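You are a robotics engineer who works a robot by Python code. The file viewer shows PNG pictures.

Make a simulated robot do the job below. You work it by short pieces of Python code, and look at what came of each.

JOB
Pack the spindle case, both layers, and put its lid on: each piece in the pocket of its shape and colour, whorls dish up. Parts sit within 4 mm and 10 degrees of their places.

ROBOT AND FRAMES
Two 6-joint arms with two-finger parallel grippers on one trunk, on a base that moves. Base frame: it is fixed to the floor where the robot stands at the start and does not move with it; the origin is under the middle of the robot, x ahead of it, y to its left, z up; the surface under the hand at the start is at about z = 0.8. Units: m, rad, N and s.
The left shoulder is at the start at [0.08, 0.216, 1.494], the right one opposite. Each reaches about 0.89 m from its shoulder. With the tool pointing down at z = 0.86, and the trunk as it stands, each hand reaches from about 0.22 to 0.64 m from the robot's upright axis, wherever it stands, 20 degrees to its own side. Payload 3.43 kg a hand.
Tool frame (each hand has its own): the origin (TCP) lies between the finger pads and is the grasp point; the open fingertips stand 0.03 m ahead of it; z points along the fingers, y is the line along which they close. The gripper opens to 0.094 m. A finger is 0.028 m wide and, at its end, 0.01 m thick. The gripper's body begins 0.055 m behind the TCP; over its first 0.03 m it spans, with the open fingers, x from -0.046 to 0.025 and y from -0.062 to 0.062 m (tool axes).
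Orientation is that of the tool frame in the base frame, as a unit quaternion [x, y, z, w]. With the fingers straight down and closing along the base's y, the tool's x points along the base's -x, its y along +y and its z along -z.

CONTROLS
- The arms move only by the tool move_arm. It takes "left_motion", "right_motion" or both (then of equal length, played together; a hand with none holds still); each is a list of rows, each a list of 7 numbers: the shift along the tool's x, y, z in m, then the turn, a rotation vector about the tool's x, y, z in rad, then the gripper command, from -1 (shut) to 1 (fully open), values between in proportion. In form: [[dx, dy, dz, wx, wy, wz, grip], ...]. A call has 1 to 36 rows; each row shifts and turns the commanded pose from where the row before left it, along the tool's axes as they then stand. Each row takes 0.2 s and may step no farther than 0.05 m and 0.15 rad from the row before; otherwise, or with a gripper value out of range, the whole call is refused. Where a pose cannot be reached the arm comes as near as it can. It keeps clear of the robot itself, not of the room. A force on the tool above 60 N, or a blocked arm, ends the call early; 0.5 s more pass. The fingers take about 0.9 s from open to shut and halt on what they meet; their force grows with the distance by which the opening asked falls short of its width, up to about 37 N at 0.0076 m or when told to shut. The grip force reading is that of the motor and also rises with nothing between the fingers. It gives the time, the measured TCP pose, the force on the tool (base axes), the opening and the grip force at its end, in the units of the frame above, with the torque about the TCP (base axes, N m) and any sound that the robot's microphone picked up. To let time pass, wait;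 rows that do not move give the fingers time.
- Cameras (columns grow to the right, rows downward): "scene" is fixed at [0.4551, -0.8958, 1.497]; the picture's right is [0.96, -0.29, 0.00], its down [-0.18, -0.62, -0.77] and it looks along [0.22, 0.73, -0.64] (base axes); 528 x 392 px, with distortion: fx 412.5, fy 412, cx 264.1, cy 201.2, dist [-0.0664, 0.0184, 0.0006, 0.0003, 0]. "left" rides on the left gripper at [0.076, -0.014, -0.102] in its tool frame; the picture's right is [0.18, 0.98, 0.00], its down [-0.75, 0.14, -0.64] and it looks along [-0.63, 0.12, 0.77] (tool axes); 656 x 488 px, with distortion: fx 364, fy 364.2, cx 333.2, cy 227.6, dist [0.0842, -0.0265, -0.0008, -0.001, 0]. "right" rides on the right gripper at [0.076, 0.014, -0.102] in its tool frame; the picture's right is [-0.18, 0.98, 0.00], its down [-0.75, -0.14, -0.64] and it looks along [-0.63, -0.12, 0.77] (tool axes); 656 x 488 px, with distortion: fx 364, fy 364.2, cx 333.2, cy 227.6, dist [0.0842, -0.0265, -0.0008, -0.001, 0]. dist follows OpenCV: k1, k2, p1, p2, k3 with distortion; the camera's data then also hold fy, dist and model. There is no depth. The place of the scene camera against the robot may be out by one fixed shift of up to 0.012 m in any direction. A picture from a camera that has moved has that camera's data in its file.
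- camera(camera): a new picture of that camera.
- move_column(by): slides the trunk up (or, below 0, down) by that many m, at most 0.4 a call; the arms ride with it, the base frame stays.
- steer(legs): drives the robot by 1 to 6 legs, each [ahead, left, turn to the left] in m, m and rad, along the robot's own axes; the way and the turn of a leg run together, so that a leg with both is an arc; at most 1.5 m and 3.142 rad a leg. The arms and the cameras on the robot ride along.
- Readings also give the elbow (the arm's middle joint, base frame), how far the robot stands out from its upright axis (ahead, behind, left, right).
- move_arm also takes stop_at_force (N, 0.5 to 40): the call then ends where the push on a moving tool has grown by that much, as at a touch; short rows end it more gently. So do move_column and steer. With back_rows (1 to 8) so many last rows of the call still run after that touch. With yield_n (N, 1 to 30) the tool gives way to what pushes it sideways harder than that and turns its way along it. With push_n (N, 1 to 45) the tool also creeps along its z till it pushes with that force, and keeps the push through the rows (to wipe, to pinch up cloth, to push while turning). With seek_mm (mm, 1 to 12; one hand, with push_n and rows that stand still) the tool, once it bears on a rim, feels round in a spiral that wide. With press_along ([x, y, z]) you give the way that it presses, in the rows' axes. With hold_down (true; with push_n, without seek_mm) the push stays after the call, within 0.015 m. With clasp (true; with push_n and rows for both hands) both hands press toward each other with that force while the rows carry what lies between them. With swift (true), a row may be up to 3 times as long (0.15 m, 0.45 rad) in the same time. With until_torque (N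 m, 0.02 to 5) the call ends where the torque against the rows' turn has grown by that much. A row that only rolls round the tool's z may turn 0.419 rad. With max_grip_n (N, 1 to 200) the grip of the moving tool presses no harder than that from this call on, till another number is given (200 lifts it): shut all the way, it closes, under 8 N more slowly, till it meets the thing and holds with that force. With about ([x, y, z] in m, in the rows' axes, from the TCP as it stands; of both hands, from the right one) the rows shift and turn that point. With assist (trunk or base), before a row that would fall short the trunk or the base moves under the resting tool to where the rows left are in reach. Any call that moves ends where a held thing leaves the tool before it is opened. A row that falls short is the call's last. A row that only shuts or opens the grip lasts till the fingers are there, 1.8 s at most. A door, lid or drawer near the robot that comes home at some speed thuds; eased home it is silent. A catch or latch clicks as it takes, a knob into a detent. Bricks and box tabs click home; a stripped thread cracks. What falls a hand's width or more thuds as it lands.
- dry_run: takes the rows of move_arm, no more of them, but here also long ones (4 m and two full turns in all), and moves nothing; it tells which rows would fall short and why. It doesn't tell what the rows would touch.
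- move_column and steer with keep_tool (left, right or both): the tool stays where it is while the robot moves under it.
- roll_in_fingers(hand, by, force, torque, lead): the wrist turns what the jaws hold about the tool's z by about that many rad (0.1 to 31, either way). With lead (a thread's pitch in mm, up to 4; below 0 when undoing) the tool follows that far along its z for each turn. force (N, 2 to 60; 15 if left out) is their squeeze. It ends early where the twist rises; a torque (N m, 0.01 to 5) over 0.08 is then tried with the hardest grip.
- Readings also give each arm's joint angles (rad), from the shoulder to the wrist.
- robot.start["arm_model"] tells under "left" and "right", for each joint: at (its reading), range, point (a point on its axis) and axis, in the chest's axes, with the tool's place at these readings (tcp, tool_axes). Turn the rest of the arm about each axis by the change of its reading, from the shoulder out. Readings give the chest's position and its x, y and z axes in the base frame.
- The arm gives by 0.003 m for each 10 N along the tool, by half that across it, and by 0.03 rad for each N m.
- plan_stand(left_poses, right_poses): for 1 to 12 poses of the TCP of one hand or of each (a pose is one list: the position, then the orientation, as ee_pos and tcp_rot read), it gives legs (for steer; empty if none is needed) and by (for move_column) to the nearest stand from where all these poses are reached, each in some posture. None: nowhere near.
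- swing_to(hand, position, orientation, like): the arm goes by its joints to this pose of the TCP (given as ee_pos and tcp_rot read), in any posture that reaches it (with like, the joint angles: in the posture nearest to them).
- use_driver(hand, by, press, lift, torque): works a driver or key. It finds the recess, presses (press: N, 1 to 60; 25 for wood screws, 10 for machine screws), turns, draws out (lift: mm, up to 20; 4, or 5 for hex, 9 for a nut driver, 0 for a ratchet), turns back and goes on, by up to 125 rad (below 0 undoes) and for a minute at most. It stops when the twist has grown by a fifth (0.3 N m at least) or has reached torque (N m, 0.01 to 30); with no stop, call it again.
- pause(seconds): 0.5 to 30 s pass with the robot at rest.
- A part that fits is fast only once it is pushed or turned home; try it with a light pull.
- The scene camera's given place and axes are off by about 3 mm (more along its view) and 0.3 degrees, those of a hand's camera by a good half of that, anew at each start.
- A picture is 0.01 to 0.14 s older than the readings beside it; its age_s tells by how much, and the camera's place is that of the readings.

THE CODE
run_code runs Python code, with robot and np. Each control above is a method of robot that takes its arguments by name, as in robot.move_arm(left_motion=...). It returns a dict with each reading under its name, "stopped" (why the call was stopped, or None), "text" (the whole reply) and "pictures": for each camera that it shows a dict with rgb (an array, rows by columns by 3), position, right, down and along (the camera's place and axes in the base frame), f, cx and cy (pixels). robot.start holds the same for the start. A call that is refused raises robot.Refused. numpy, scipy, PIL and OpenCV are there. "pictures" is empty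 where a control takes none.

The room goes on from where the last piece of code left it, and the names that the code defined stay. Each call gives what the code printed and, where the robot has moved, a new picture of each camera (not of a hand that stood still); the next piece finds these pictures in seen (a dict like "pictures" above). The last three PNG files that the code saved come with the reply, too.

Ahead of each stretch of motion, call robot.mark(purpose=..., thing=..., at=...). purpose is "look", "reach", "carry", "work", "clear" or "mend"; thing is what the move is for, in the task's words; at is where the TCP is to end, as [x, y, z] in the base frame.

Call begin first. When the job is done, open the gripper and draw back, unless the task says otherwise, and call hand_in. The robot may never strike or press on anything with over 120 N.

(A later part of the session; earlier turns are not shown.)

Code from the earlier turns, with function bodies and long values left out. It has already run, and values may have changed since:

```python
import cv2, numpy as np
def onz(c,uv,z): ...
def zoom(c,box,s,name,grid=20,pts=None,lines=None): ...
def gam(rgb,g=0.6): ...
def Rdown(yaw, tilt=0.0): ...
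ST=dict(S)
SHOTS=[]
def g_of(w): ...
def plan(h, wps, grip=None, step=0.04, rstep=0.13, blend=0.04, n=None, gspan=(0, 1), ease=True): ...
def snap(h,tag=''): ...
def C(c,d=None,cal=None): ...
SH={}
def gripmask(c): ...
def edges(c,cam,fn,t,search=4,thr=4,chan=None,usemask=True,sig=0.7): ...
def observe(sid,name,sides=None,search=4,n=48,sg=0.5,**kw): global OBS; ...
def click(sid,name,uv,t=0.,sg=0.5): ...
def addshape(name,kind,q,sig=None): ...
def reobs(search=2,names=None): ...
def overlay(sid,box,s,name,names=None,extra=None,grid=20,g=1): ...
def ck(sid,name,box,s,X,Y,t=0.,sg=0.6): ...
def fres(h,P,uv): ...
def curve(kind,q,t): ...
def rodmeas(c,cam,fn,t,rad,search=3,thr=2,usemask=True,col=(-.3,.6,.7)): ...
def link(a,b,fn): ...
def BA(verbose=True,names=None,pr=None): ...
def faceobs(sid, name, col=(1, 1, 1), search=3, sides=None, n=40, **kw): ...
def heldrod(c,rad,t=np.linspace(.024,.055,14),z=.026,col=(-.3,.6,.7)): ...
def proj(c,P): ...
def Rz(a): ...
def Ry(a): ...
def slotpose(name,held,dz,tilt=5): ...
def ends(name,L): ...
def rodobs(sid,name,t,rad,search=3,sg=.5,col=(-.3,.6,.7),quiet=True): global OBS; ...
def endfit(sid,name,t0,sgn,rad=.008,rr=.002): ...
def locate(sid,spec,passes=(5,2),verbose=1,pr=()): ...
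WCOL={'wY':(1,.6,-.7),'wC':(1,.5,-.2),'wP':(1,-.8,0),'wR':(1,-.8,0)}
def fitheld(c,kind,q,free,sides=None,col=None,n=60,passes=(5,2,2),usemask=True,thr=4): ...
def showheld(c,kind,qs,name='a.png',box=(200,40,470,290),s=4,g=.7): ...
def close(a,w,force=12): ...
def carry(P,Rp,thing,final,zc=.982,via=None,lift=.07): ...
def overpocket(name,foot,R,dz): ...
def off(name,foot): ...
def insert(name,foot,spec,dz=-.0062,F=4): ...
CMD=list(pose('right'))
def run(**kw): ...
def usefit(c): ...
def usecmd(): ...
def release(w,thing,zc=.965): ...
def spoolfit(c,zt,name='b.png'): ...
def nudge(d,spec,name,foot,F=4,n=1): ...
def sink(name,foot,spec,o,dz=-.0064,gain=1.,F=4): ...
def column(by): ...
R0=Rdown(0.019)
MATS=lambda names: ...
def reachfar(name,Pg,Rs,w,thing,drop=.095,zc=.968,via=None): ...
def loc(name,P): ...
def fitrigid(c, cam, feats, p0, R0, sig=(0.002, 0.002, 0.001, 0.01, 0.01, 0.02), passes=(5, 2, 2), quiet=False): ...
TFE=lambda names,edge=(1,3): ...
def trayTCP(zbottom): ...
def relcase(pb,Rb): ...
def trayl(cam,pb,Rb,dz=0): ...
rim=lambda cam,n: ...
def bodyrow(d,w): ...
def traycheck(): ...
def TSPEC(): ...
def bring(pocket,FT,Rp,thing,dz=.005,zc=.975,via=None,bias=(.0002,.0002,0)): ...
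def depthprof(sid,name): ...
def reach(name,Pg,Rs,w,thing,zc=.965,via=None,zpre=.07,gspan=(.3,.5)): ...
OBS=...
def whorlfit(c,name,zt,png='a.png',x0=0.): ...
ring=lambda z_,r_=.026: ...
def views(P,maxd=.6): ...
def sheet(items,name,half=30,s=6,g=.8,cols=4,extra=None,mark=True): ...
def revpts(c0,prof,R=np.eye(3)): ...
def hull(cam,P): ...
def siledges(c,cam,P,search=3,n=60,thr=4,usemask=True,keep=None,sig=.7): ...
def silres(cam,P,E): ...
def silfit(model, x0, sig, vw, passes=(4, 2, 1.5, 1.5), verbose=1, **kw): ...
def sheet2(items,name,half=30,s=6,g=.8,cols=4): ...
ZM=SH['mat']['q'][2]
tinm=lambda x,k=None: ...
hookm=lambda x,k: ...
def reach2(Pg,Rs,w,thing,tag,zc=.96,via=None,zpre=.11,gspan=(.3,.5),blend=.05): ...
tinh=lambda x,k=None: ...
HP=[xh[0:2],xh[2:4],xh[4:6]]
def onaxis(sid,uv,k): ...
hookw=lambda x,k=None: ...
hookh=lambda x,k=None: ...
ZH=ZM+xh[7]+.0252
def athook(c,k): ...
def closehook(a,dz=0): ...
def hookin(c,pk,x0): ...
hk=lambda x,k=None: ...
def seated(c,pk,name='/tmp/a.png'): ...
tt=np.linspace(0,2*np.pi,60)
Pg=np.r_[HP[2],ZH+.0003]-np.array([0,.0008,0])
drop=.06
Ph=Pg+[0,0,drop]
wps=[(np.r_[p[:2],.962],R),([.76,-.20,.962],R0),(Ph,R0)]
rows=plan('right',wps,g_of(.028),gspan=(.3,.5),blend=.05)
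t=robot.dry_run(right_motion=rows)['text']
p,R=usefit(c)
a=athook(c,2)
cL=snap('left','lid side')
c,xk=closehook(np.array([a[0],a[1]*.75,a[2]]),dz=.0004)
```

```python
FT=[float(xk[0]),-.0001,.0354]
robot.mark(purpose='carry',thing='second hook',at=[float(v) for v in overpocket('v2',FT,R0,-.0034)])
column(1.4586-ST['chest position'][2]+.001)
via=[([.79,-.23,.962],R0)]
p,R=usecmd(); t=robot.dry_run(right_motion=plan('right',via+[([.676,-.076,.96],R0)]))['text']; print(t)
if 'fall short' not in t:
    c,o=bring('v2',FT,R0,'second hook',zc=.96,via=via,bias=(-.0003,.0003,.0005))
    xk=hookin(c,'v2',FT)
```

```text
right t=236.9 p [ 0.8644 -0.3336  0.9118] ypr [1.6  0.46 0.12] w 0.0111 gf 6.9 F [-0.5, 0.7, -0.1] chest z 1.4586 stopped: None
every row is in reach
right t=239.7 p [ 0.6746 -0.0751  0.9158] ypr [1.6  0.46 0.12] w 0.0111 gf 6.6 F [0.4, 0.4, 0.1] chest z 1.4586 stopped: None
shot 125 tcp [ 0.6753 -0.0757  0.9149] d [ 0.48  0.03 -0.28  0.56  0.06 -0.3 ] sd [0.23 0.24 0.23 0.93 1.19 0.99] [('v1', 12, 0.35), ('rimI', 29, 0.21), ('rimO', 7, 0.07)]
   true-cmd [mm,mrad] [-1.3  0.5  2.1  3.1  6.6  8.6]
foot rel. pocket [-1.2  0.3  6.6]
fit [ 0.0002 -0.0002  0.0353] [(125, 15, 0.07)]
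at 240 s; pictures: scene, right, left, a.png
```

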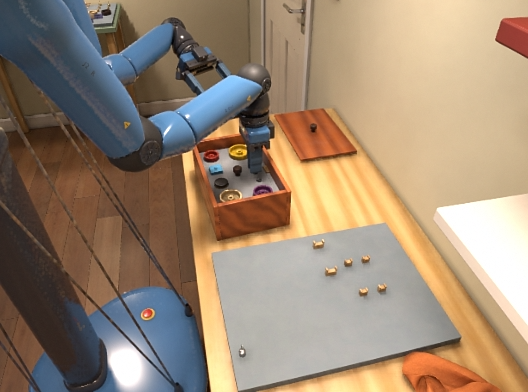

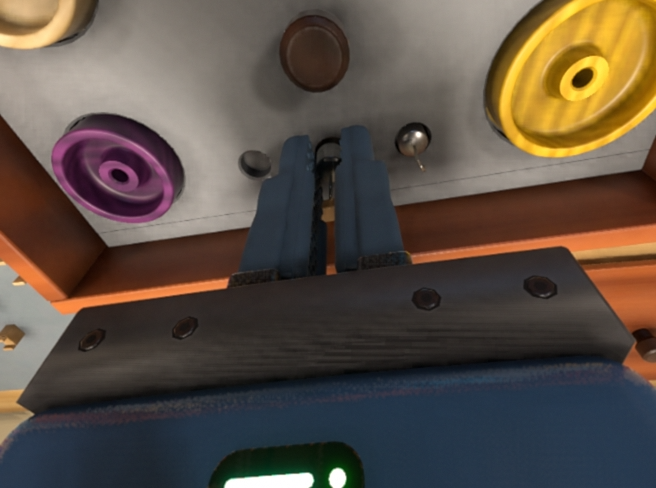

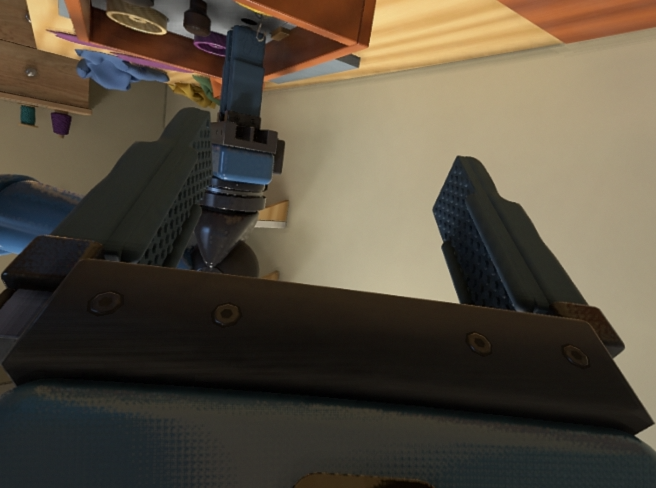

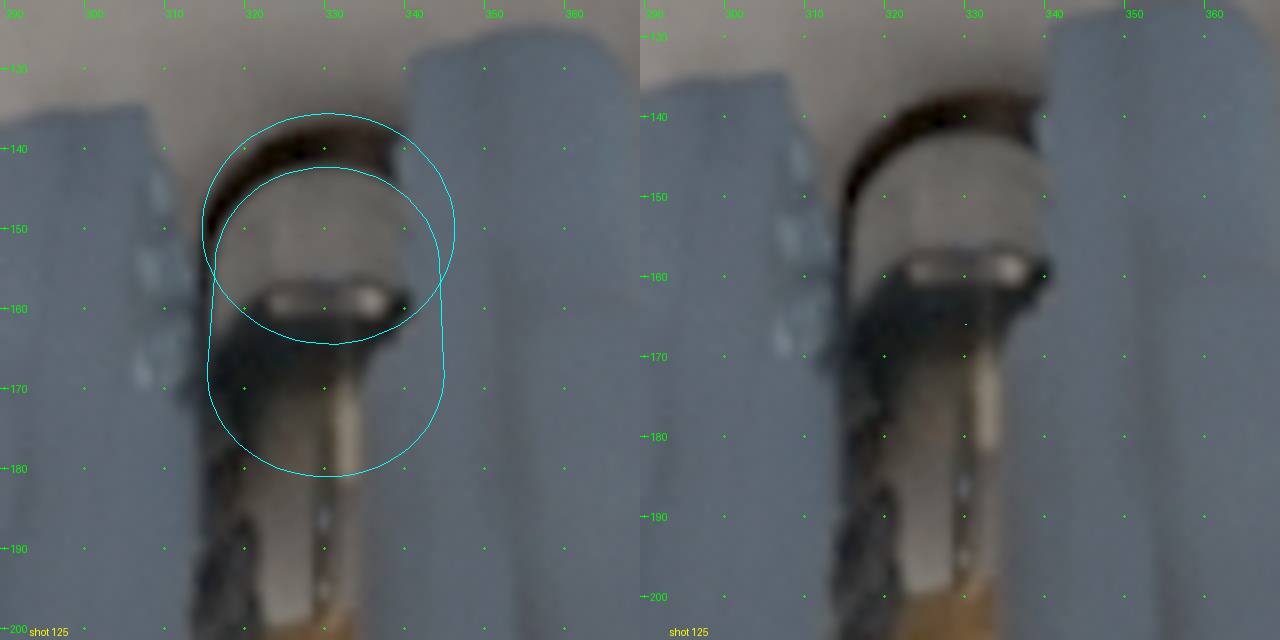

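```python
c,o,r=sink('v2',FT,TSPEC(),o,gain=.5,F=2.5,dz=-.0030)
xk=hookin(c,'v2',FT)
```

```text
right t=240.6 p [ 0.6766 -0.0772  0.9053] ypr [1.6  0.46 0.12] w 0.0111 gf 6.8 F [0.2, 0.0, 0.7] chest z 1.4586 stopped: None
   true-cmd [mm,mrad] [-0.6  0.2  2.6  3.2  6.8  8.5]
   foot rel. pocket [ 0.1 -0.1 -2.5]
fit [-0.0002 -0.0002  0.0354] [(126, 21, 0.26)]
at 241 s; pictures: scene, right, a.png
```

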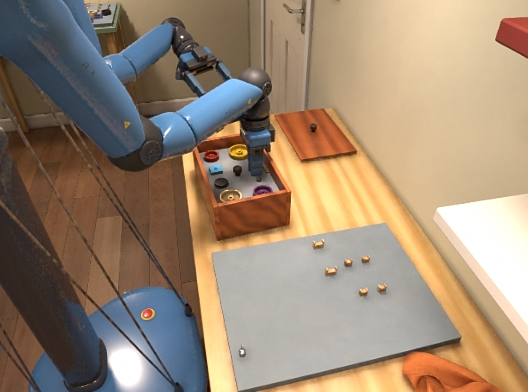

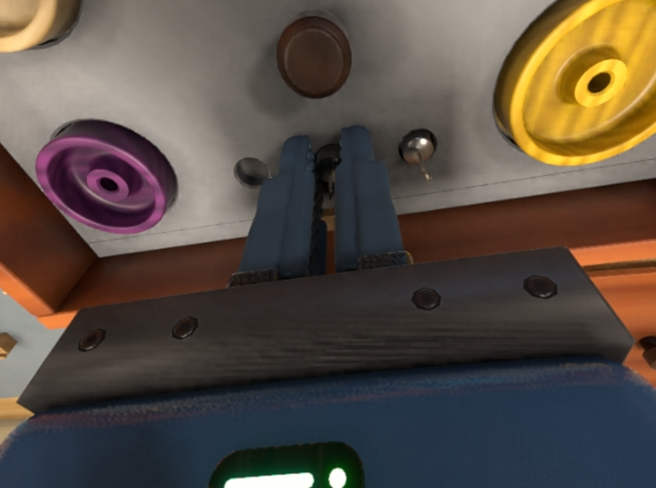

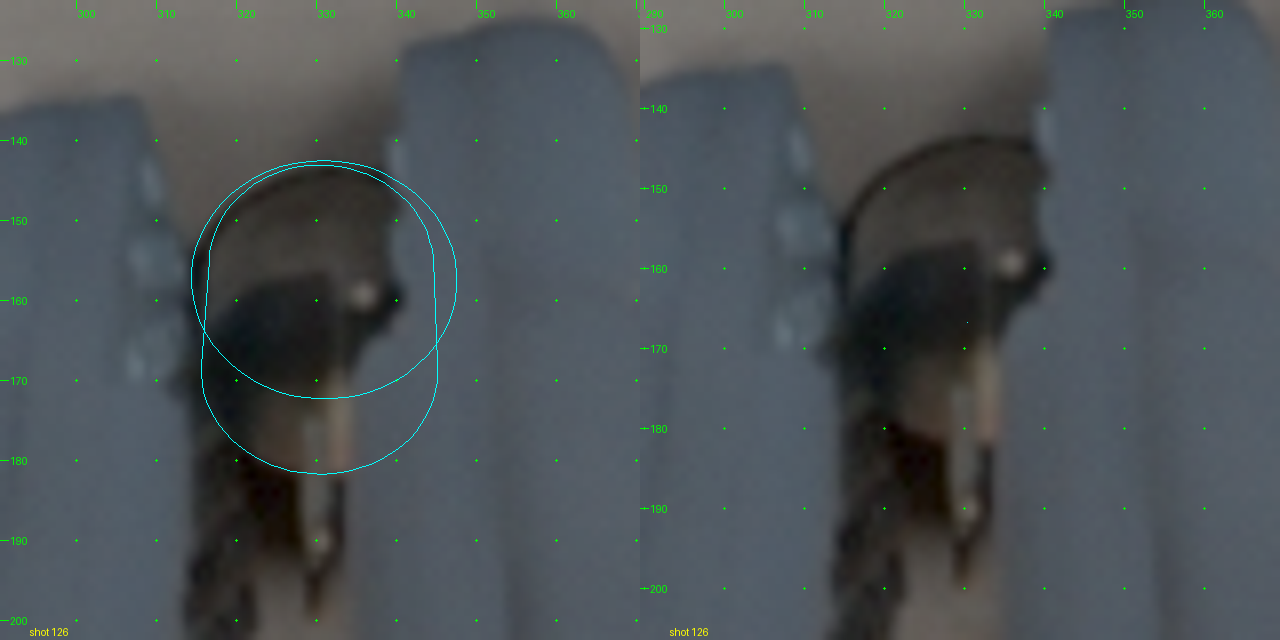

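```python
CMD[0]=CMD[0]+np.array([0,0,.0016])
c=release(.021,'second hook',zc=.96); locate(c['id'],TSPEC(),verbose=0)
seated(c,'v2')
def hookseat(pk,sids,name='/tmp/b.png'):
    q=SH[pk]['q']; vw=[(SHOTS[i],C(i),None) for i in sids]
    x=silfit(hk,[q[0],q[1],q[2]-.0063],[.0006,.0006,.003],vw,passes=(2.5,2,1.5),usemask=False,keep=lambda p,n:n[1]>.3); print(pk,'foot rel. pocket edge',((x-q[:3])*1e3).round(1))
    sheet2([(c_,cam,hk(x),[curve('circle',q,tt)]) for c_,cam,_ in vw],name,half=36,s=6,cols=3,g=.6)
hookseat('v3',[120,125,c['id']])
```

```text
right t=241.4 p [ 0.6769 -0.0771  0.905 ] ypr [1.6  0.46 0.12] w 0.0214 gf 0.0 F [-0.1, -0.4, -0.7] chest z 1.4586 stopped: None
fit [ 0.6758 -0.0411  0.8664] [(120, 14, 0.16), (125, 16, 0.3), (127, 11, 0.14)]
v3 foot rel. pocket edge [ 0.4 -0.4 -6.6]
at 241 s; pictures: scene, right, a.png, b.png
```

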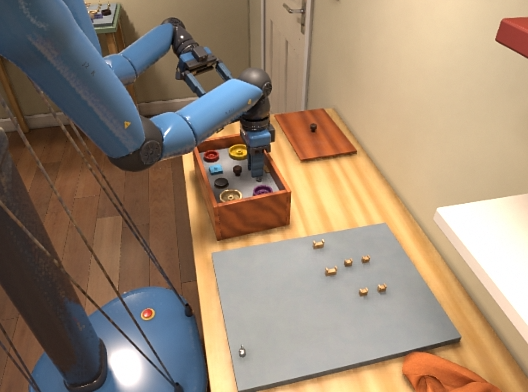

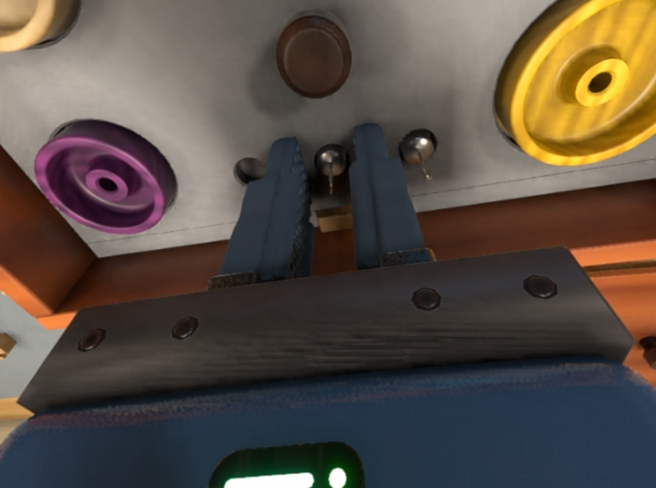

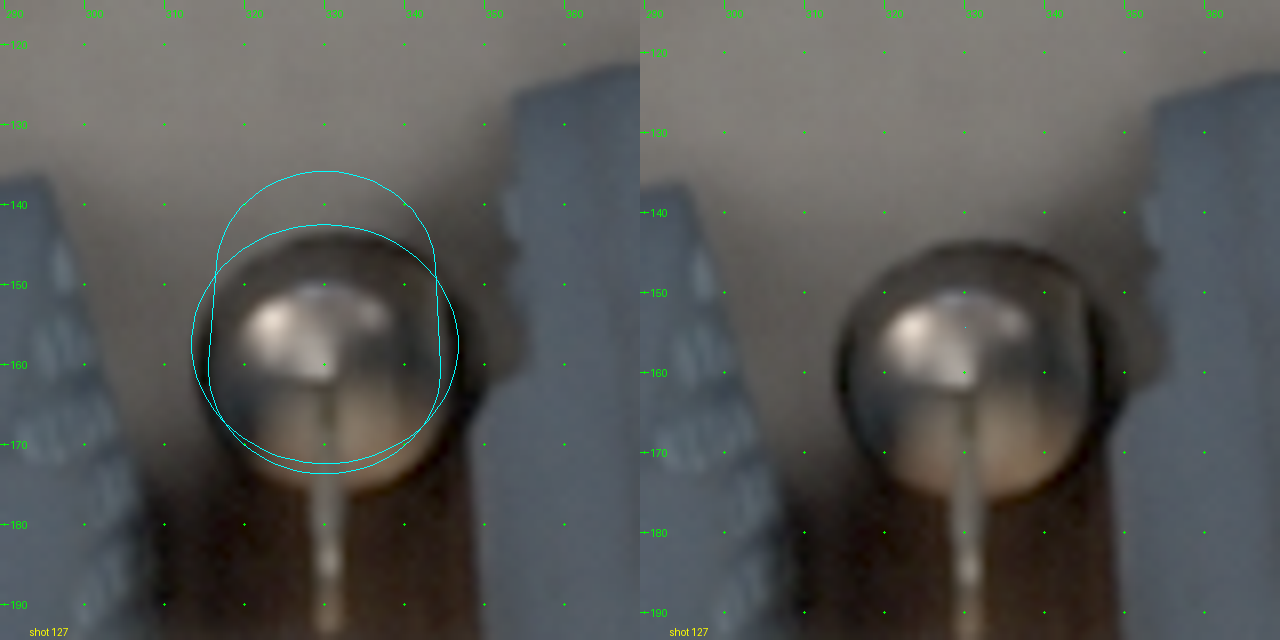

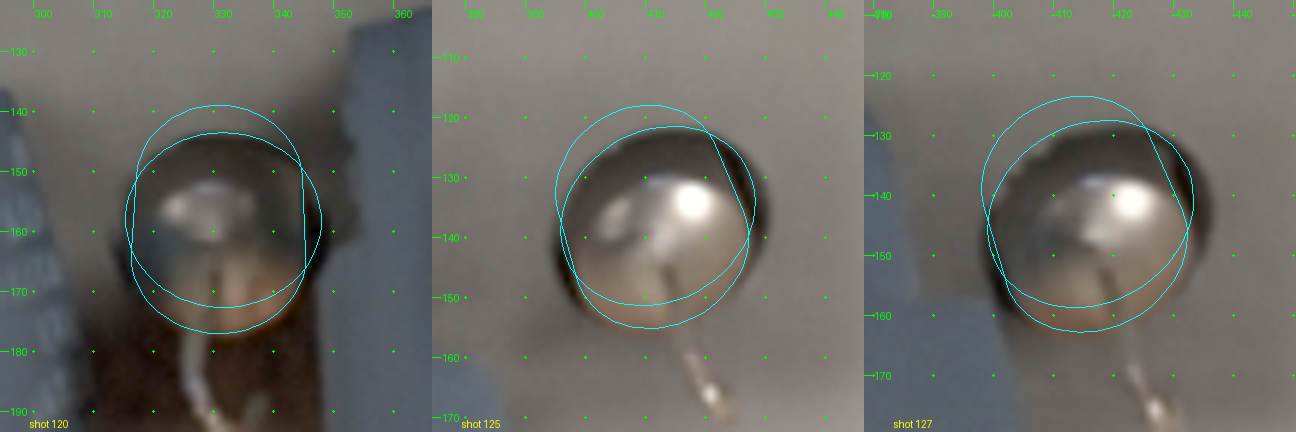

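```python
RH=Rdown(np.radians(-35),0)
c=reach2(np.r_[HP[0],ZH+.0003]-np.array([.0005,0,0]),RH,.028,'third hook','at h1',zc=.962,via=[([.62,-.29,.962],Rdown(np.radians(-15),0))],zpre=.065,gspan=(.3,.5))
if c is not None: a=athook(c,0)
```

```text
right t=245.3 p [ 0.5281 -0.5188  0.8513] ypr [-34.55   0.14   0.08] w 0.0274 gf 0.1 F [-0.2, 0.7, -0.3] chest z 1.4586 stopped: None
shot 128 tcp [ 0.5277 -0.519   0.8512] d [-0.37  0.02 -0.09 -0.07  0.03  0.27] sd [0.31 0.8  0.78 1.19 1.2  1.08] [('mat', 13, 0.05)]
   true-cmd [mm,mrad] [ 0.8 -0.8 -1.7  3.   0.6  6.6]
fit [ 0.5277 -0.5185] [(128, 35, 0.24)]
hook foot in tool [0.0001 0.0003 0.0345] grip depth 0.006188683547595275 moved [ 0.0004 -0.0003]
at 245 s; pictures: scene, right, a.png
```

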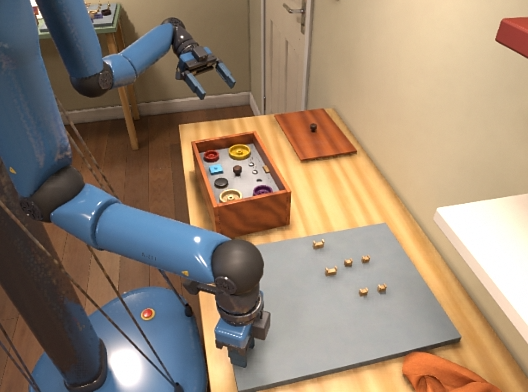

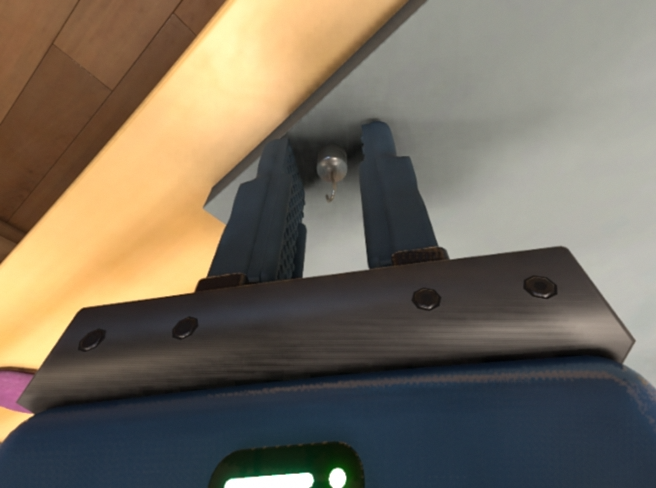

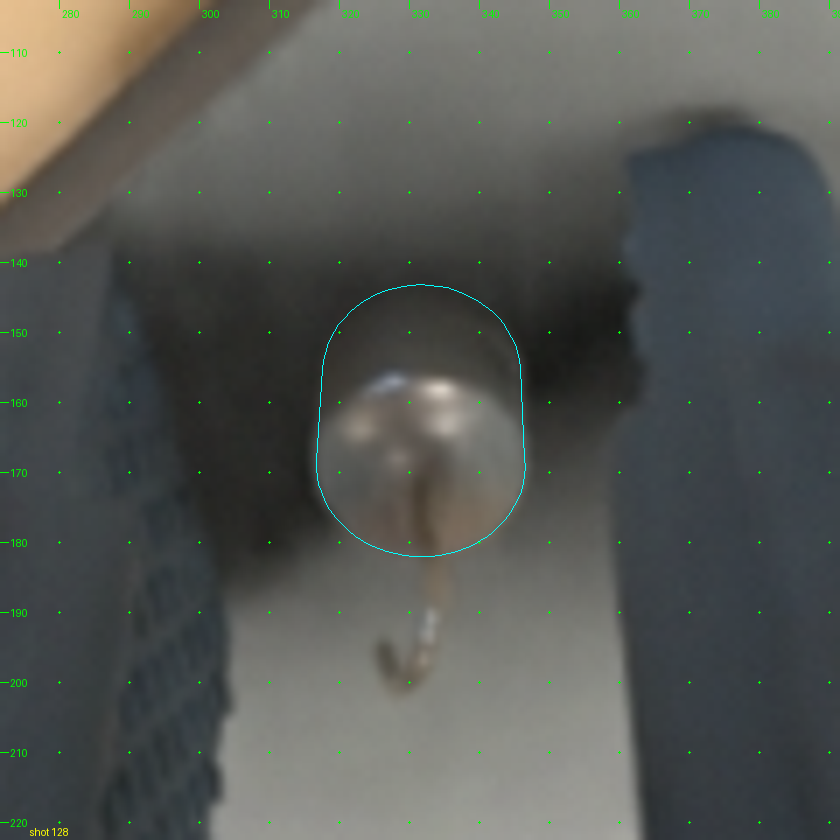

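```python
cS=snap('scene','lid'); print(cS['id'])
c,xk=closehook(np.array([0,0,a[2]]),dz=-.001)
zoom(cS,(170,90,380,250),6,'/tmp/b.png',grid=10)
```

```text
129
right t=246.8 p [ 0.5268 -0.5189  0.8527] ypr [-34.55   0.22  -0.07] w 0.0113 gf 8.9 F [-0.4, 1.4, -0.6] chest z 1.4586 stopped: None
fit [ 0.0006 -0.0004  0.0355] [(130, 17, 0.13)]
at 247 s; pictures: scene, right, a.png, b.png
```

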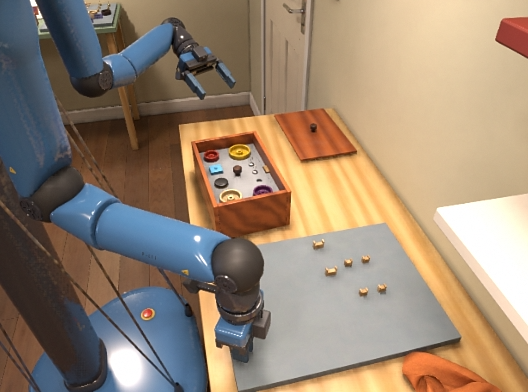

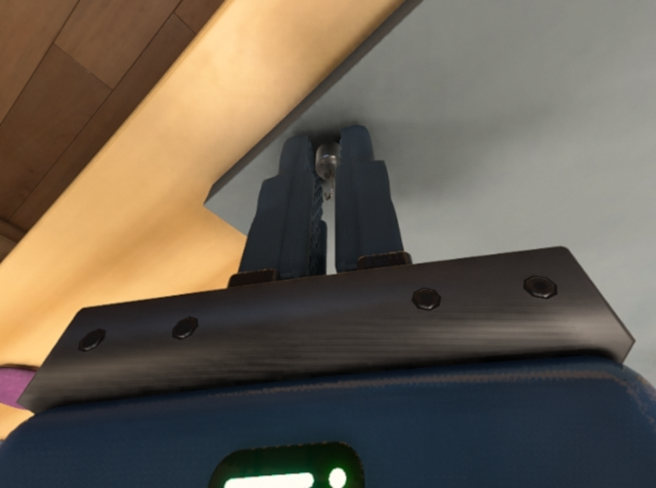

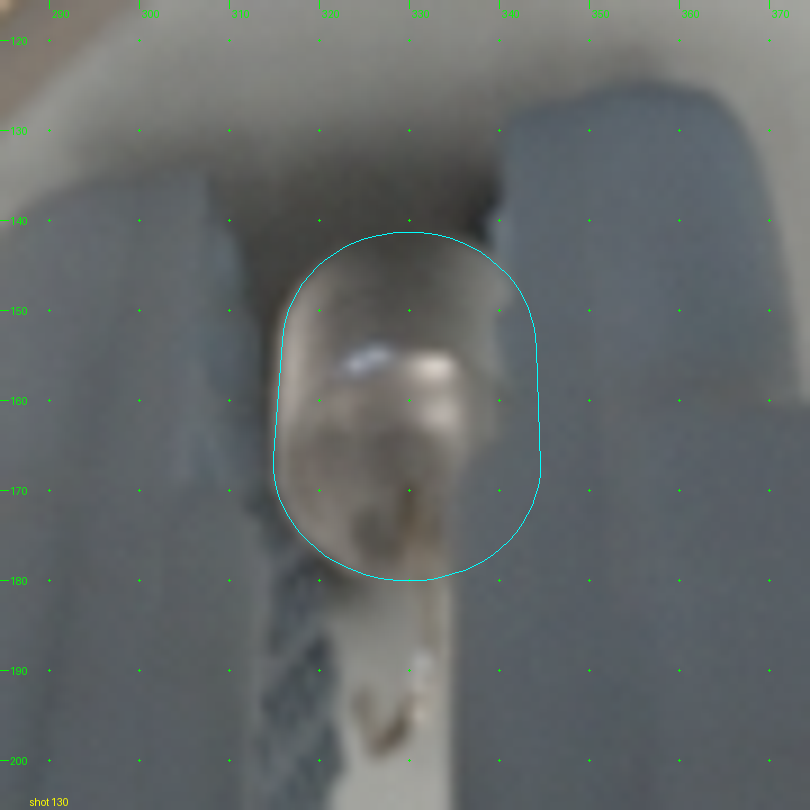

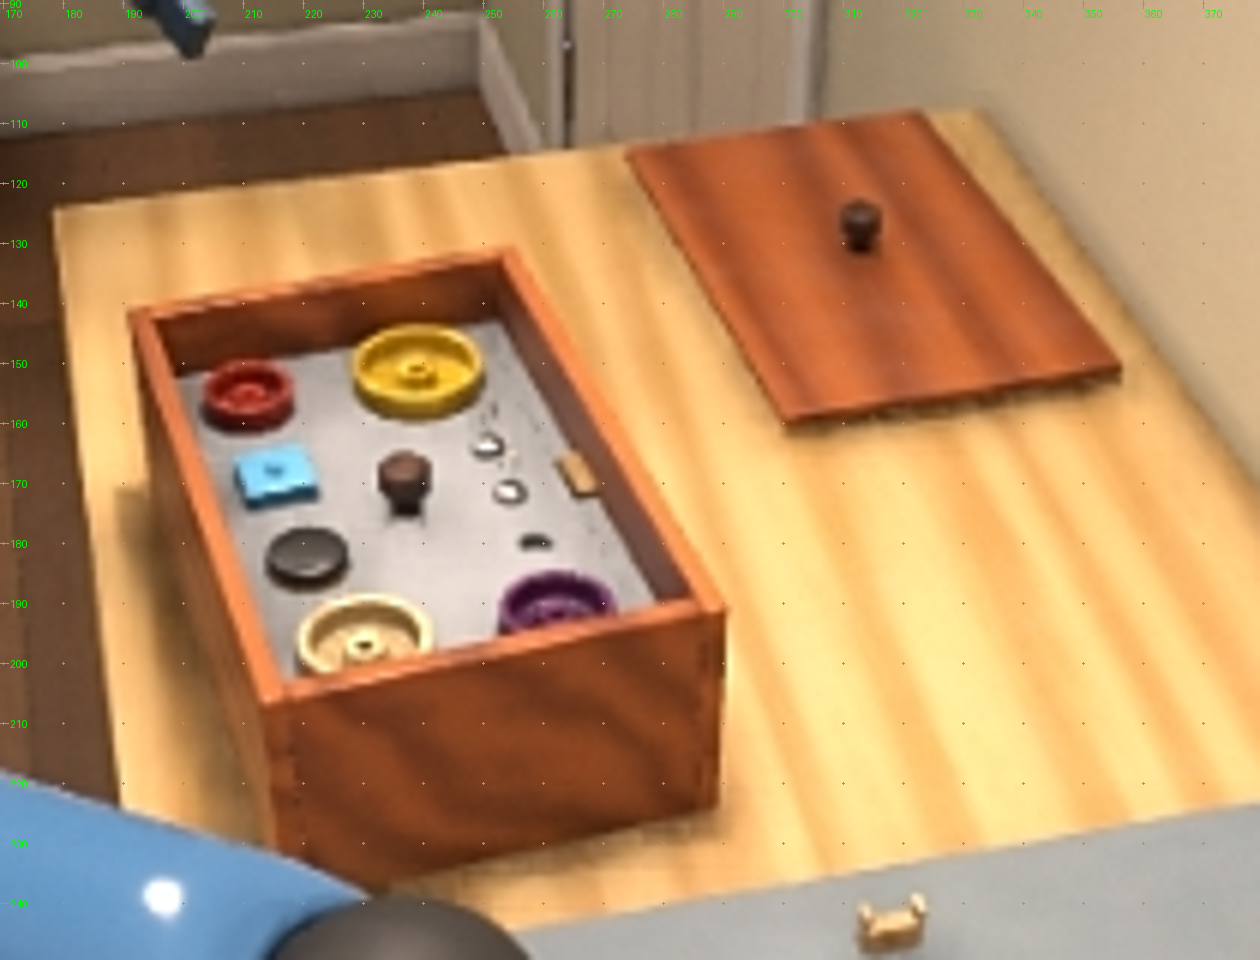

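```python
def addhub(name,sid,uv,z,r,sids,col):
    P=onz(C(sid),uv,z); addshape(name,'circle',[P[0],P[1],z,r],[.005,.005,.003,.002])
    for s_ in (4,2):
        for i in sids: faceobs(i,name,col=col,search=s_,n=24)
        BA(0)
    print(name,SH[name]['q'],[(o['sid'],len(o['r']),round(float(np.median(np.abs(o['r']))),2)) for o in OBS if o['name']==name])
addhub('hP',127,(107,184),.8835,.0033,[117,118,119,120,125,126,127],(-1,-1,-1))
addhub('hY',127,(600,82),.8835,.0033,[117,118,119,120,125,126,127],(-1,-1,-1))
_TS=TSPEC
def TSPEC(): return _TS()+[('hP','f',dict(col=(-1,-1,-1),n=24)),('hY','f',dict(col=(-1,-1,-1),n=24))]
overlay(127,(30,20,656,260),2,'/tmp/b.png',names=['hP','hY','v1'],g=.8)
FT=[float(xk[0]),-.0001,.0355]
c,o=bring('v1',FT,R0,'third hook',zc=.962,bias=(-.0003,.0005,.0004))
xk=hookin(c,'v1',FT)
```

```text
hP [ 0.6687 -0.165   0.8833  0.0032] [(117, 24, 0.15), (118, 24, 0.19), (119, 24, 0.16), (120, 24, 0.19), (125, 24, 0.2), (126, 24, 0.13), (127, 24, 0.21)]
hY [0.6584 0.0169 0.8822 0.0033] [(117, 23, 0.15), (118, 23, 0.14), (119, 24, 0.11), (120, 24, 0.15), (125, 24, 0.09), (126, 24, 0.08), (127, 24, 0.12)]
right t=250.6 p [ 0.6759 -0.1115  0.9109] ypr [1.26 0.11 0.23] w 0.0113 gf 9.1 F [0.1, 0.1, 0.1] chest z 1.4586 stopped: None
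shot 131 tcp [ 0.6768 -0.1117  0.9125] d [ 0.21 -0.24  0.66 -0.18  0.2   0.33] sd [0.25 0.32 0.29 1.01 1.13 1.01] [('rimI', 38, 0.66), ('rimO', 21, 0.15), ('hP', 23, 0.14)]
   true-cmd [mm,mrad] [-1.3 -0.4 -0.5  6.1  4.2  4.1]
foot rel. pocket [-1.1 -0.7  4. ]
fit [ 0.0007 -0.0002  0.0352] [(131, 21, 0.28)]
at 251 s; pictures: scene, right, b.png, a.png
```

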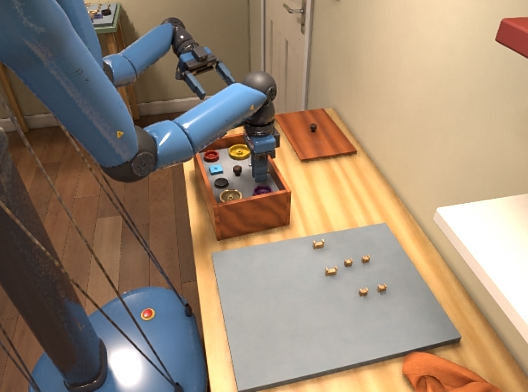

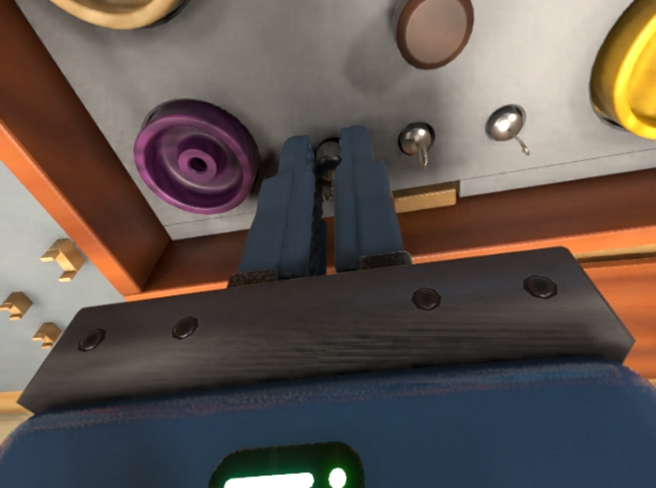

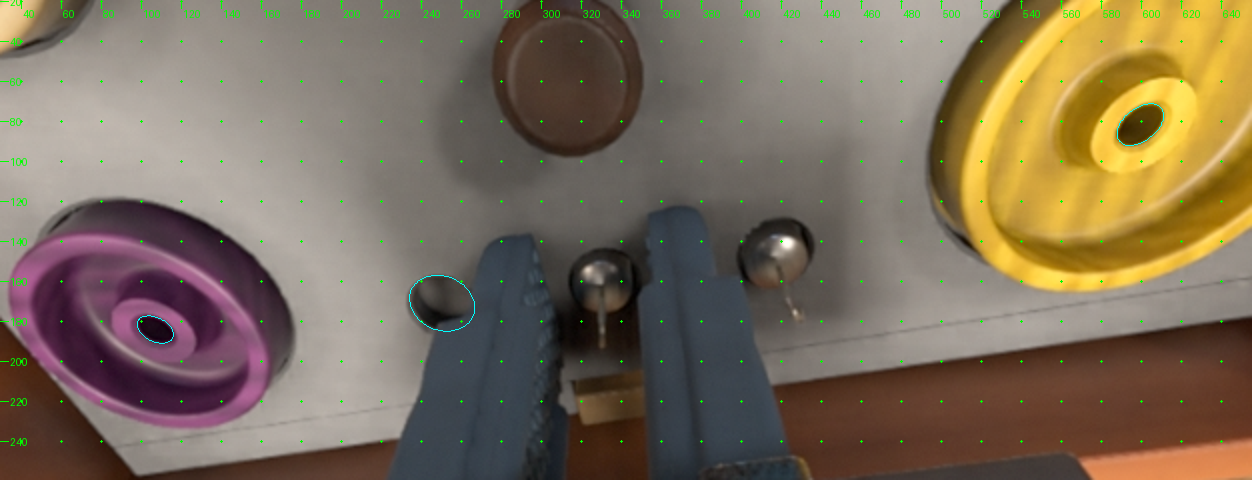

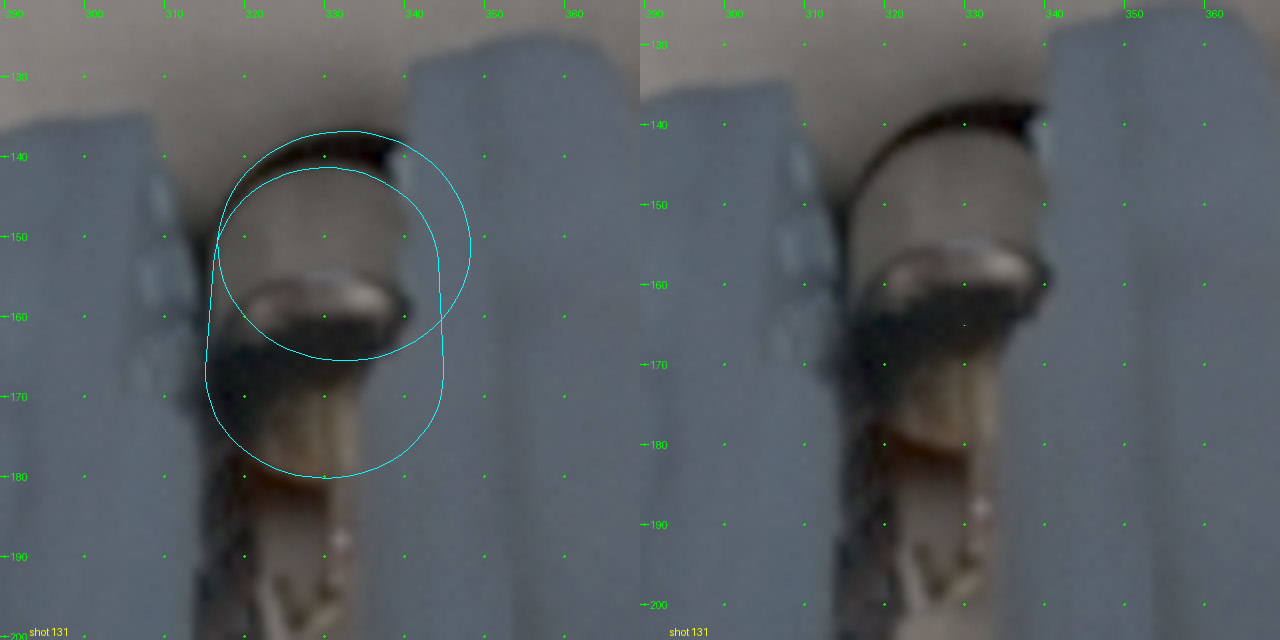

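```python
c,o,r=sink('v1',FT,TSPEC(),o,gain=.5,F=2.5,dz=-.0032)
xk=hookin(c,'v1',FT)
```

```text
right t=251.7 p [ 0.678  -0.1119  0.9065] ypr [ 1.26 -0.    0.34] w 0.0113 gf 9.4 F [0.7, 0.6, -0.3] chest z 1.4586 stopped: None
   true-cmd [mm,mrad] [-1.3 -0.2  0.3  6.9  1.7  4. ]
   foot rel. pocket [-0.4 -0.1 -2.4]
fit [-0.     -0.0002  0.0357] [(132, 19, 0.26)]
at 252 s; pictures: scene, right, a.png
```

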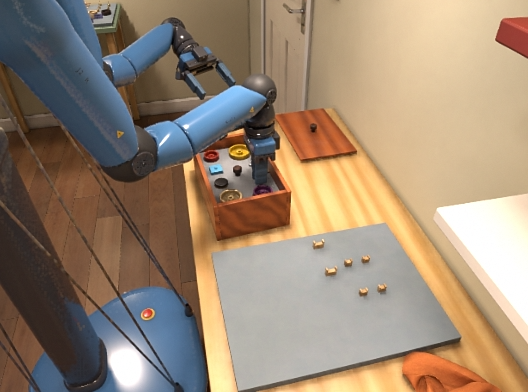

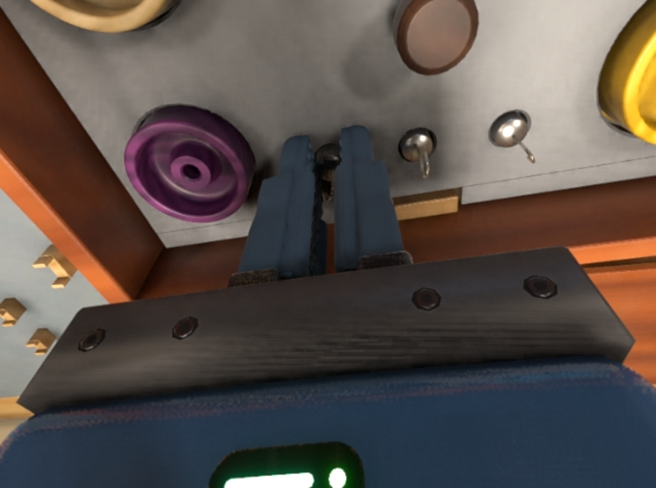

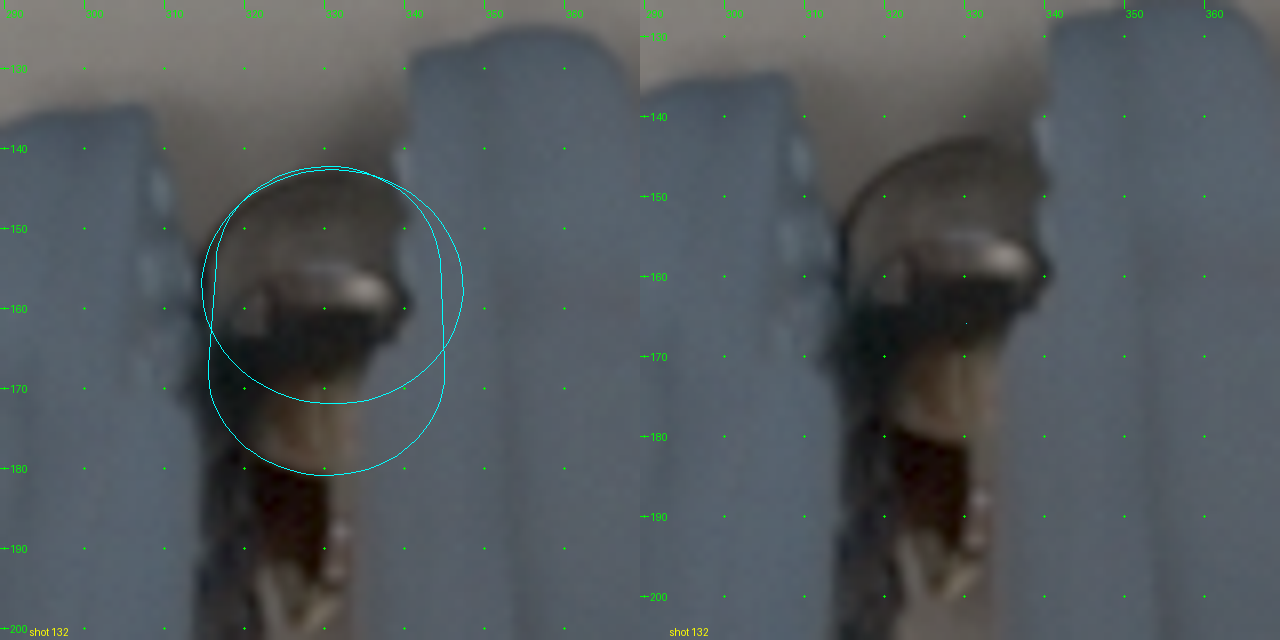

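```python
c=release(.021,'third hook',zc=.96); locate(c['id'],TSPEC(),verbose=0)
hookseat('v2',[127,131,c['id']],'/tmp/b.png'); hookseat('v1',[c['id']],'/tmp/a.png')
for n in ['wY','wP','wC','wR']: print(n,SH[n]['q'],SH[n]['q'][2]-ZM)
print(WCOL)
ex=[curve('circle',SH['vP']['q'],tt)]
sheet([(i,SH['vP']['q'][:3]+[0,0,.004]) for i in (88,127,c['id'],86)],'/tmp/c.png',half=85,s=4,g=.7,cols=2,extra=ex,mark=False)
```

```text
right t=252.5 p [ 0.6758 -0.1114  0.9071] ypr [1.26 0.11 0.34] w 0.0214 gf 0.1 F [-0.8, 1.0, 0.7] chest z 1.4586 stopped: None
fit [ 0.6768 -0.0761  0.8652] [(127, 15, 0.17), (131, 15, 0.2), (133, 15, 0.3)]
v2 foot rel. pocket edge [ 0.6 -0.1 -7.9]
fit [ 0.677  -0.1113  0.8659] [(133, 17, 0.08)]
v1 foot rel. pocket edge [-0.1 -0.4 -7.1]
wY [ 0.6847 -0.336   0.8365  0.0289] 0.019726099108925754
wP [ 0.5503 -0.4663  0.8366  0.0228] 0.019849126571654274
wC [ 0.7343 -0.5317  0.8369  0.0258] 0.020190072541918846
wR [ 0.8824 -0.5179  0.8366  0.0199] 0.019839118156886104
{'wY': (1, 0.6, -0.7), 'wC': (1, 0.5, -0.2), 'wP': (1, -0.8, 0), 'wR': (1, -0.8, 0)}
at 253 s; pictures: scene, right, b.png, a.png, c.png
```

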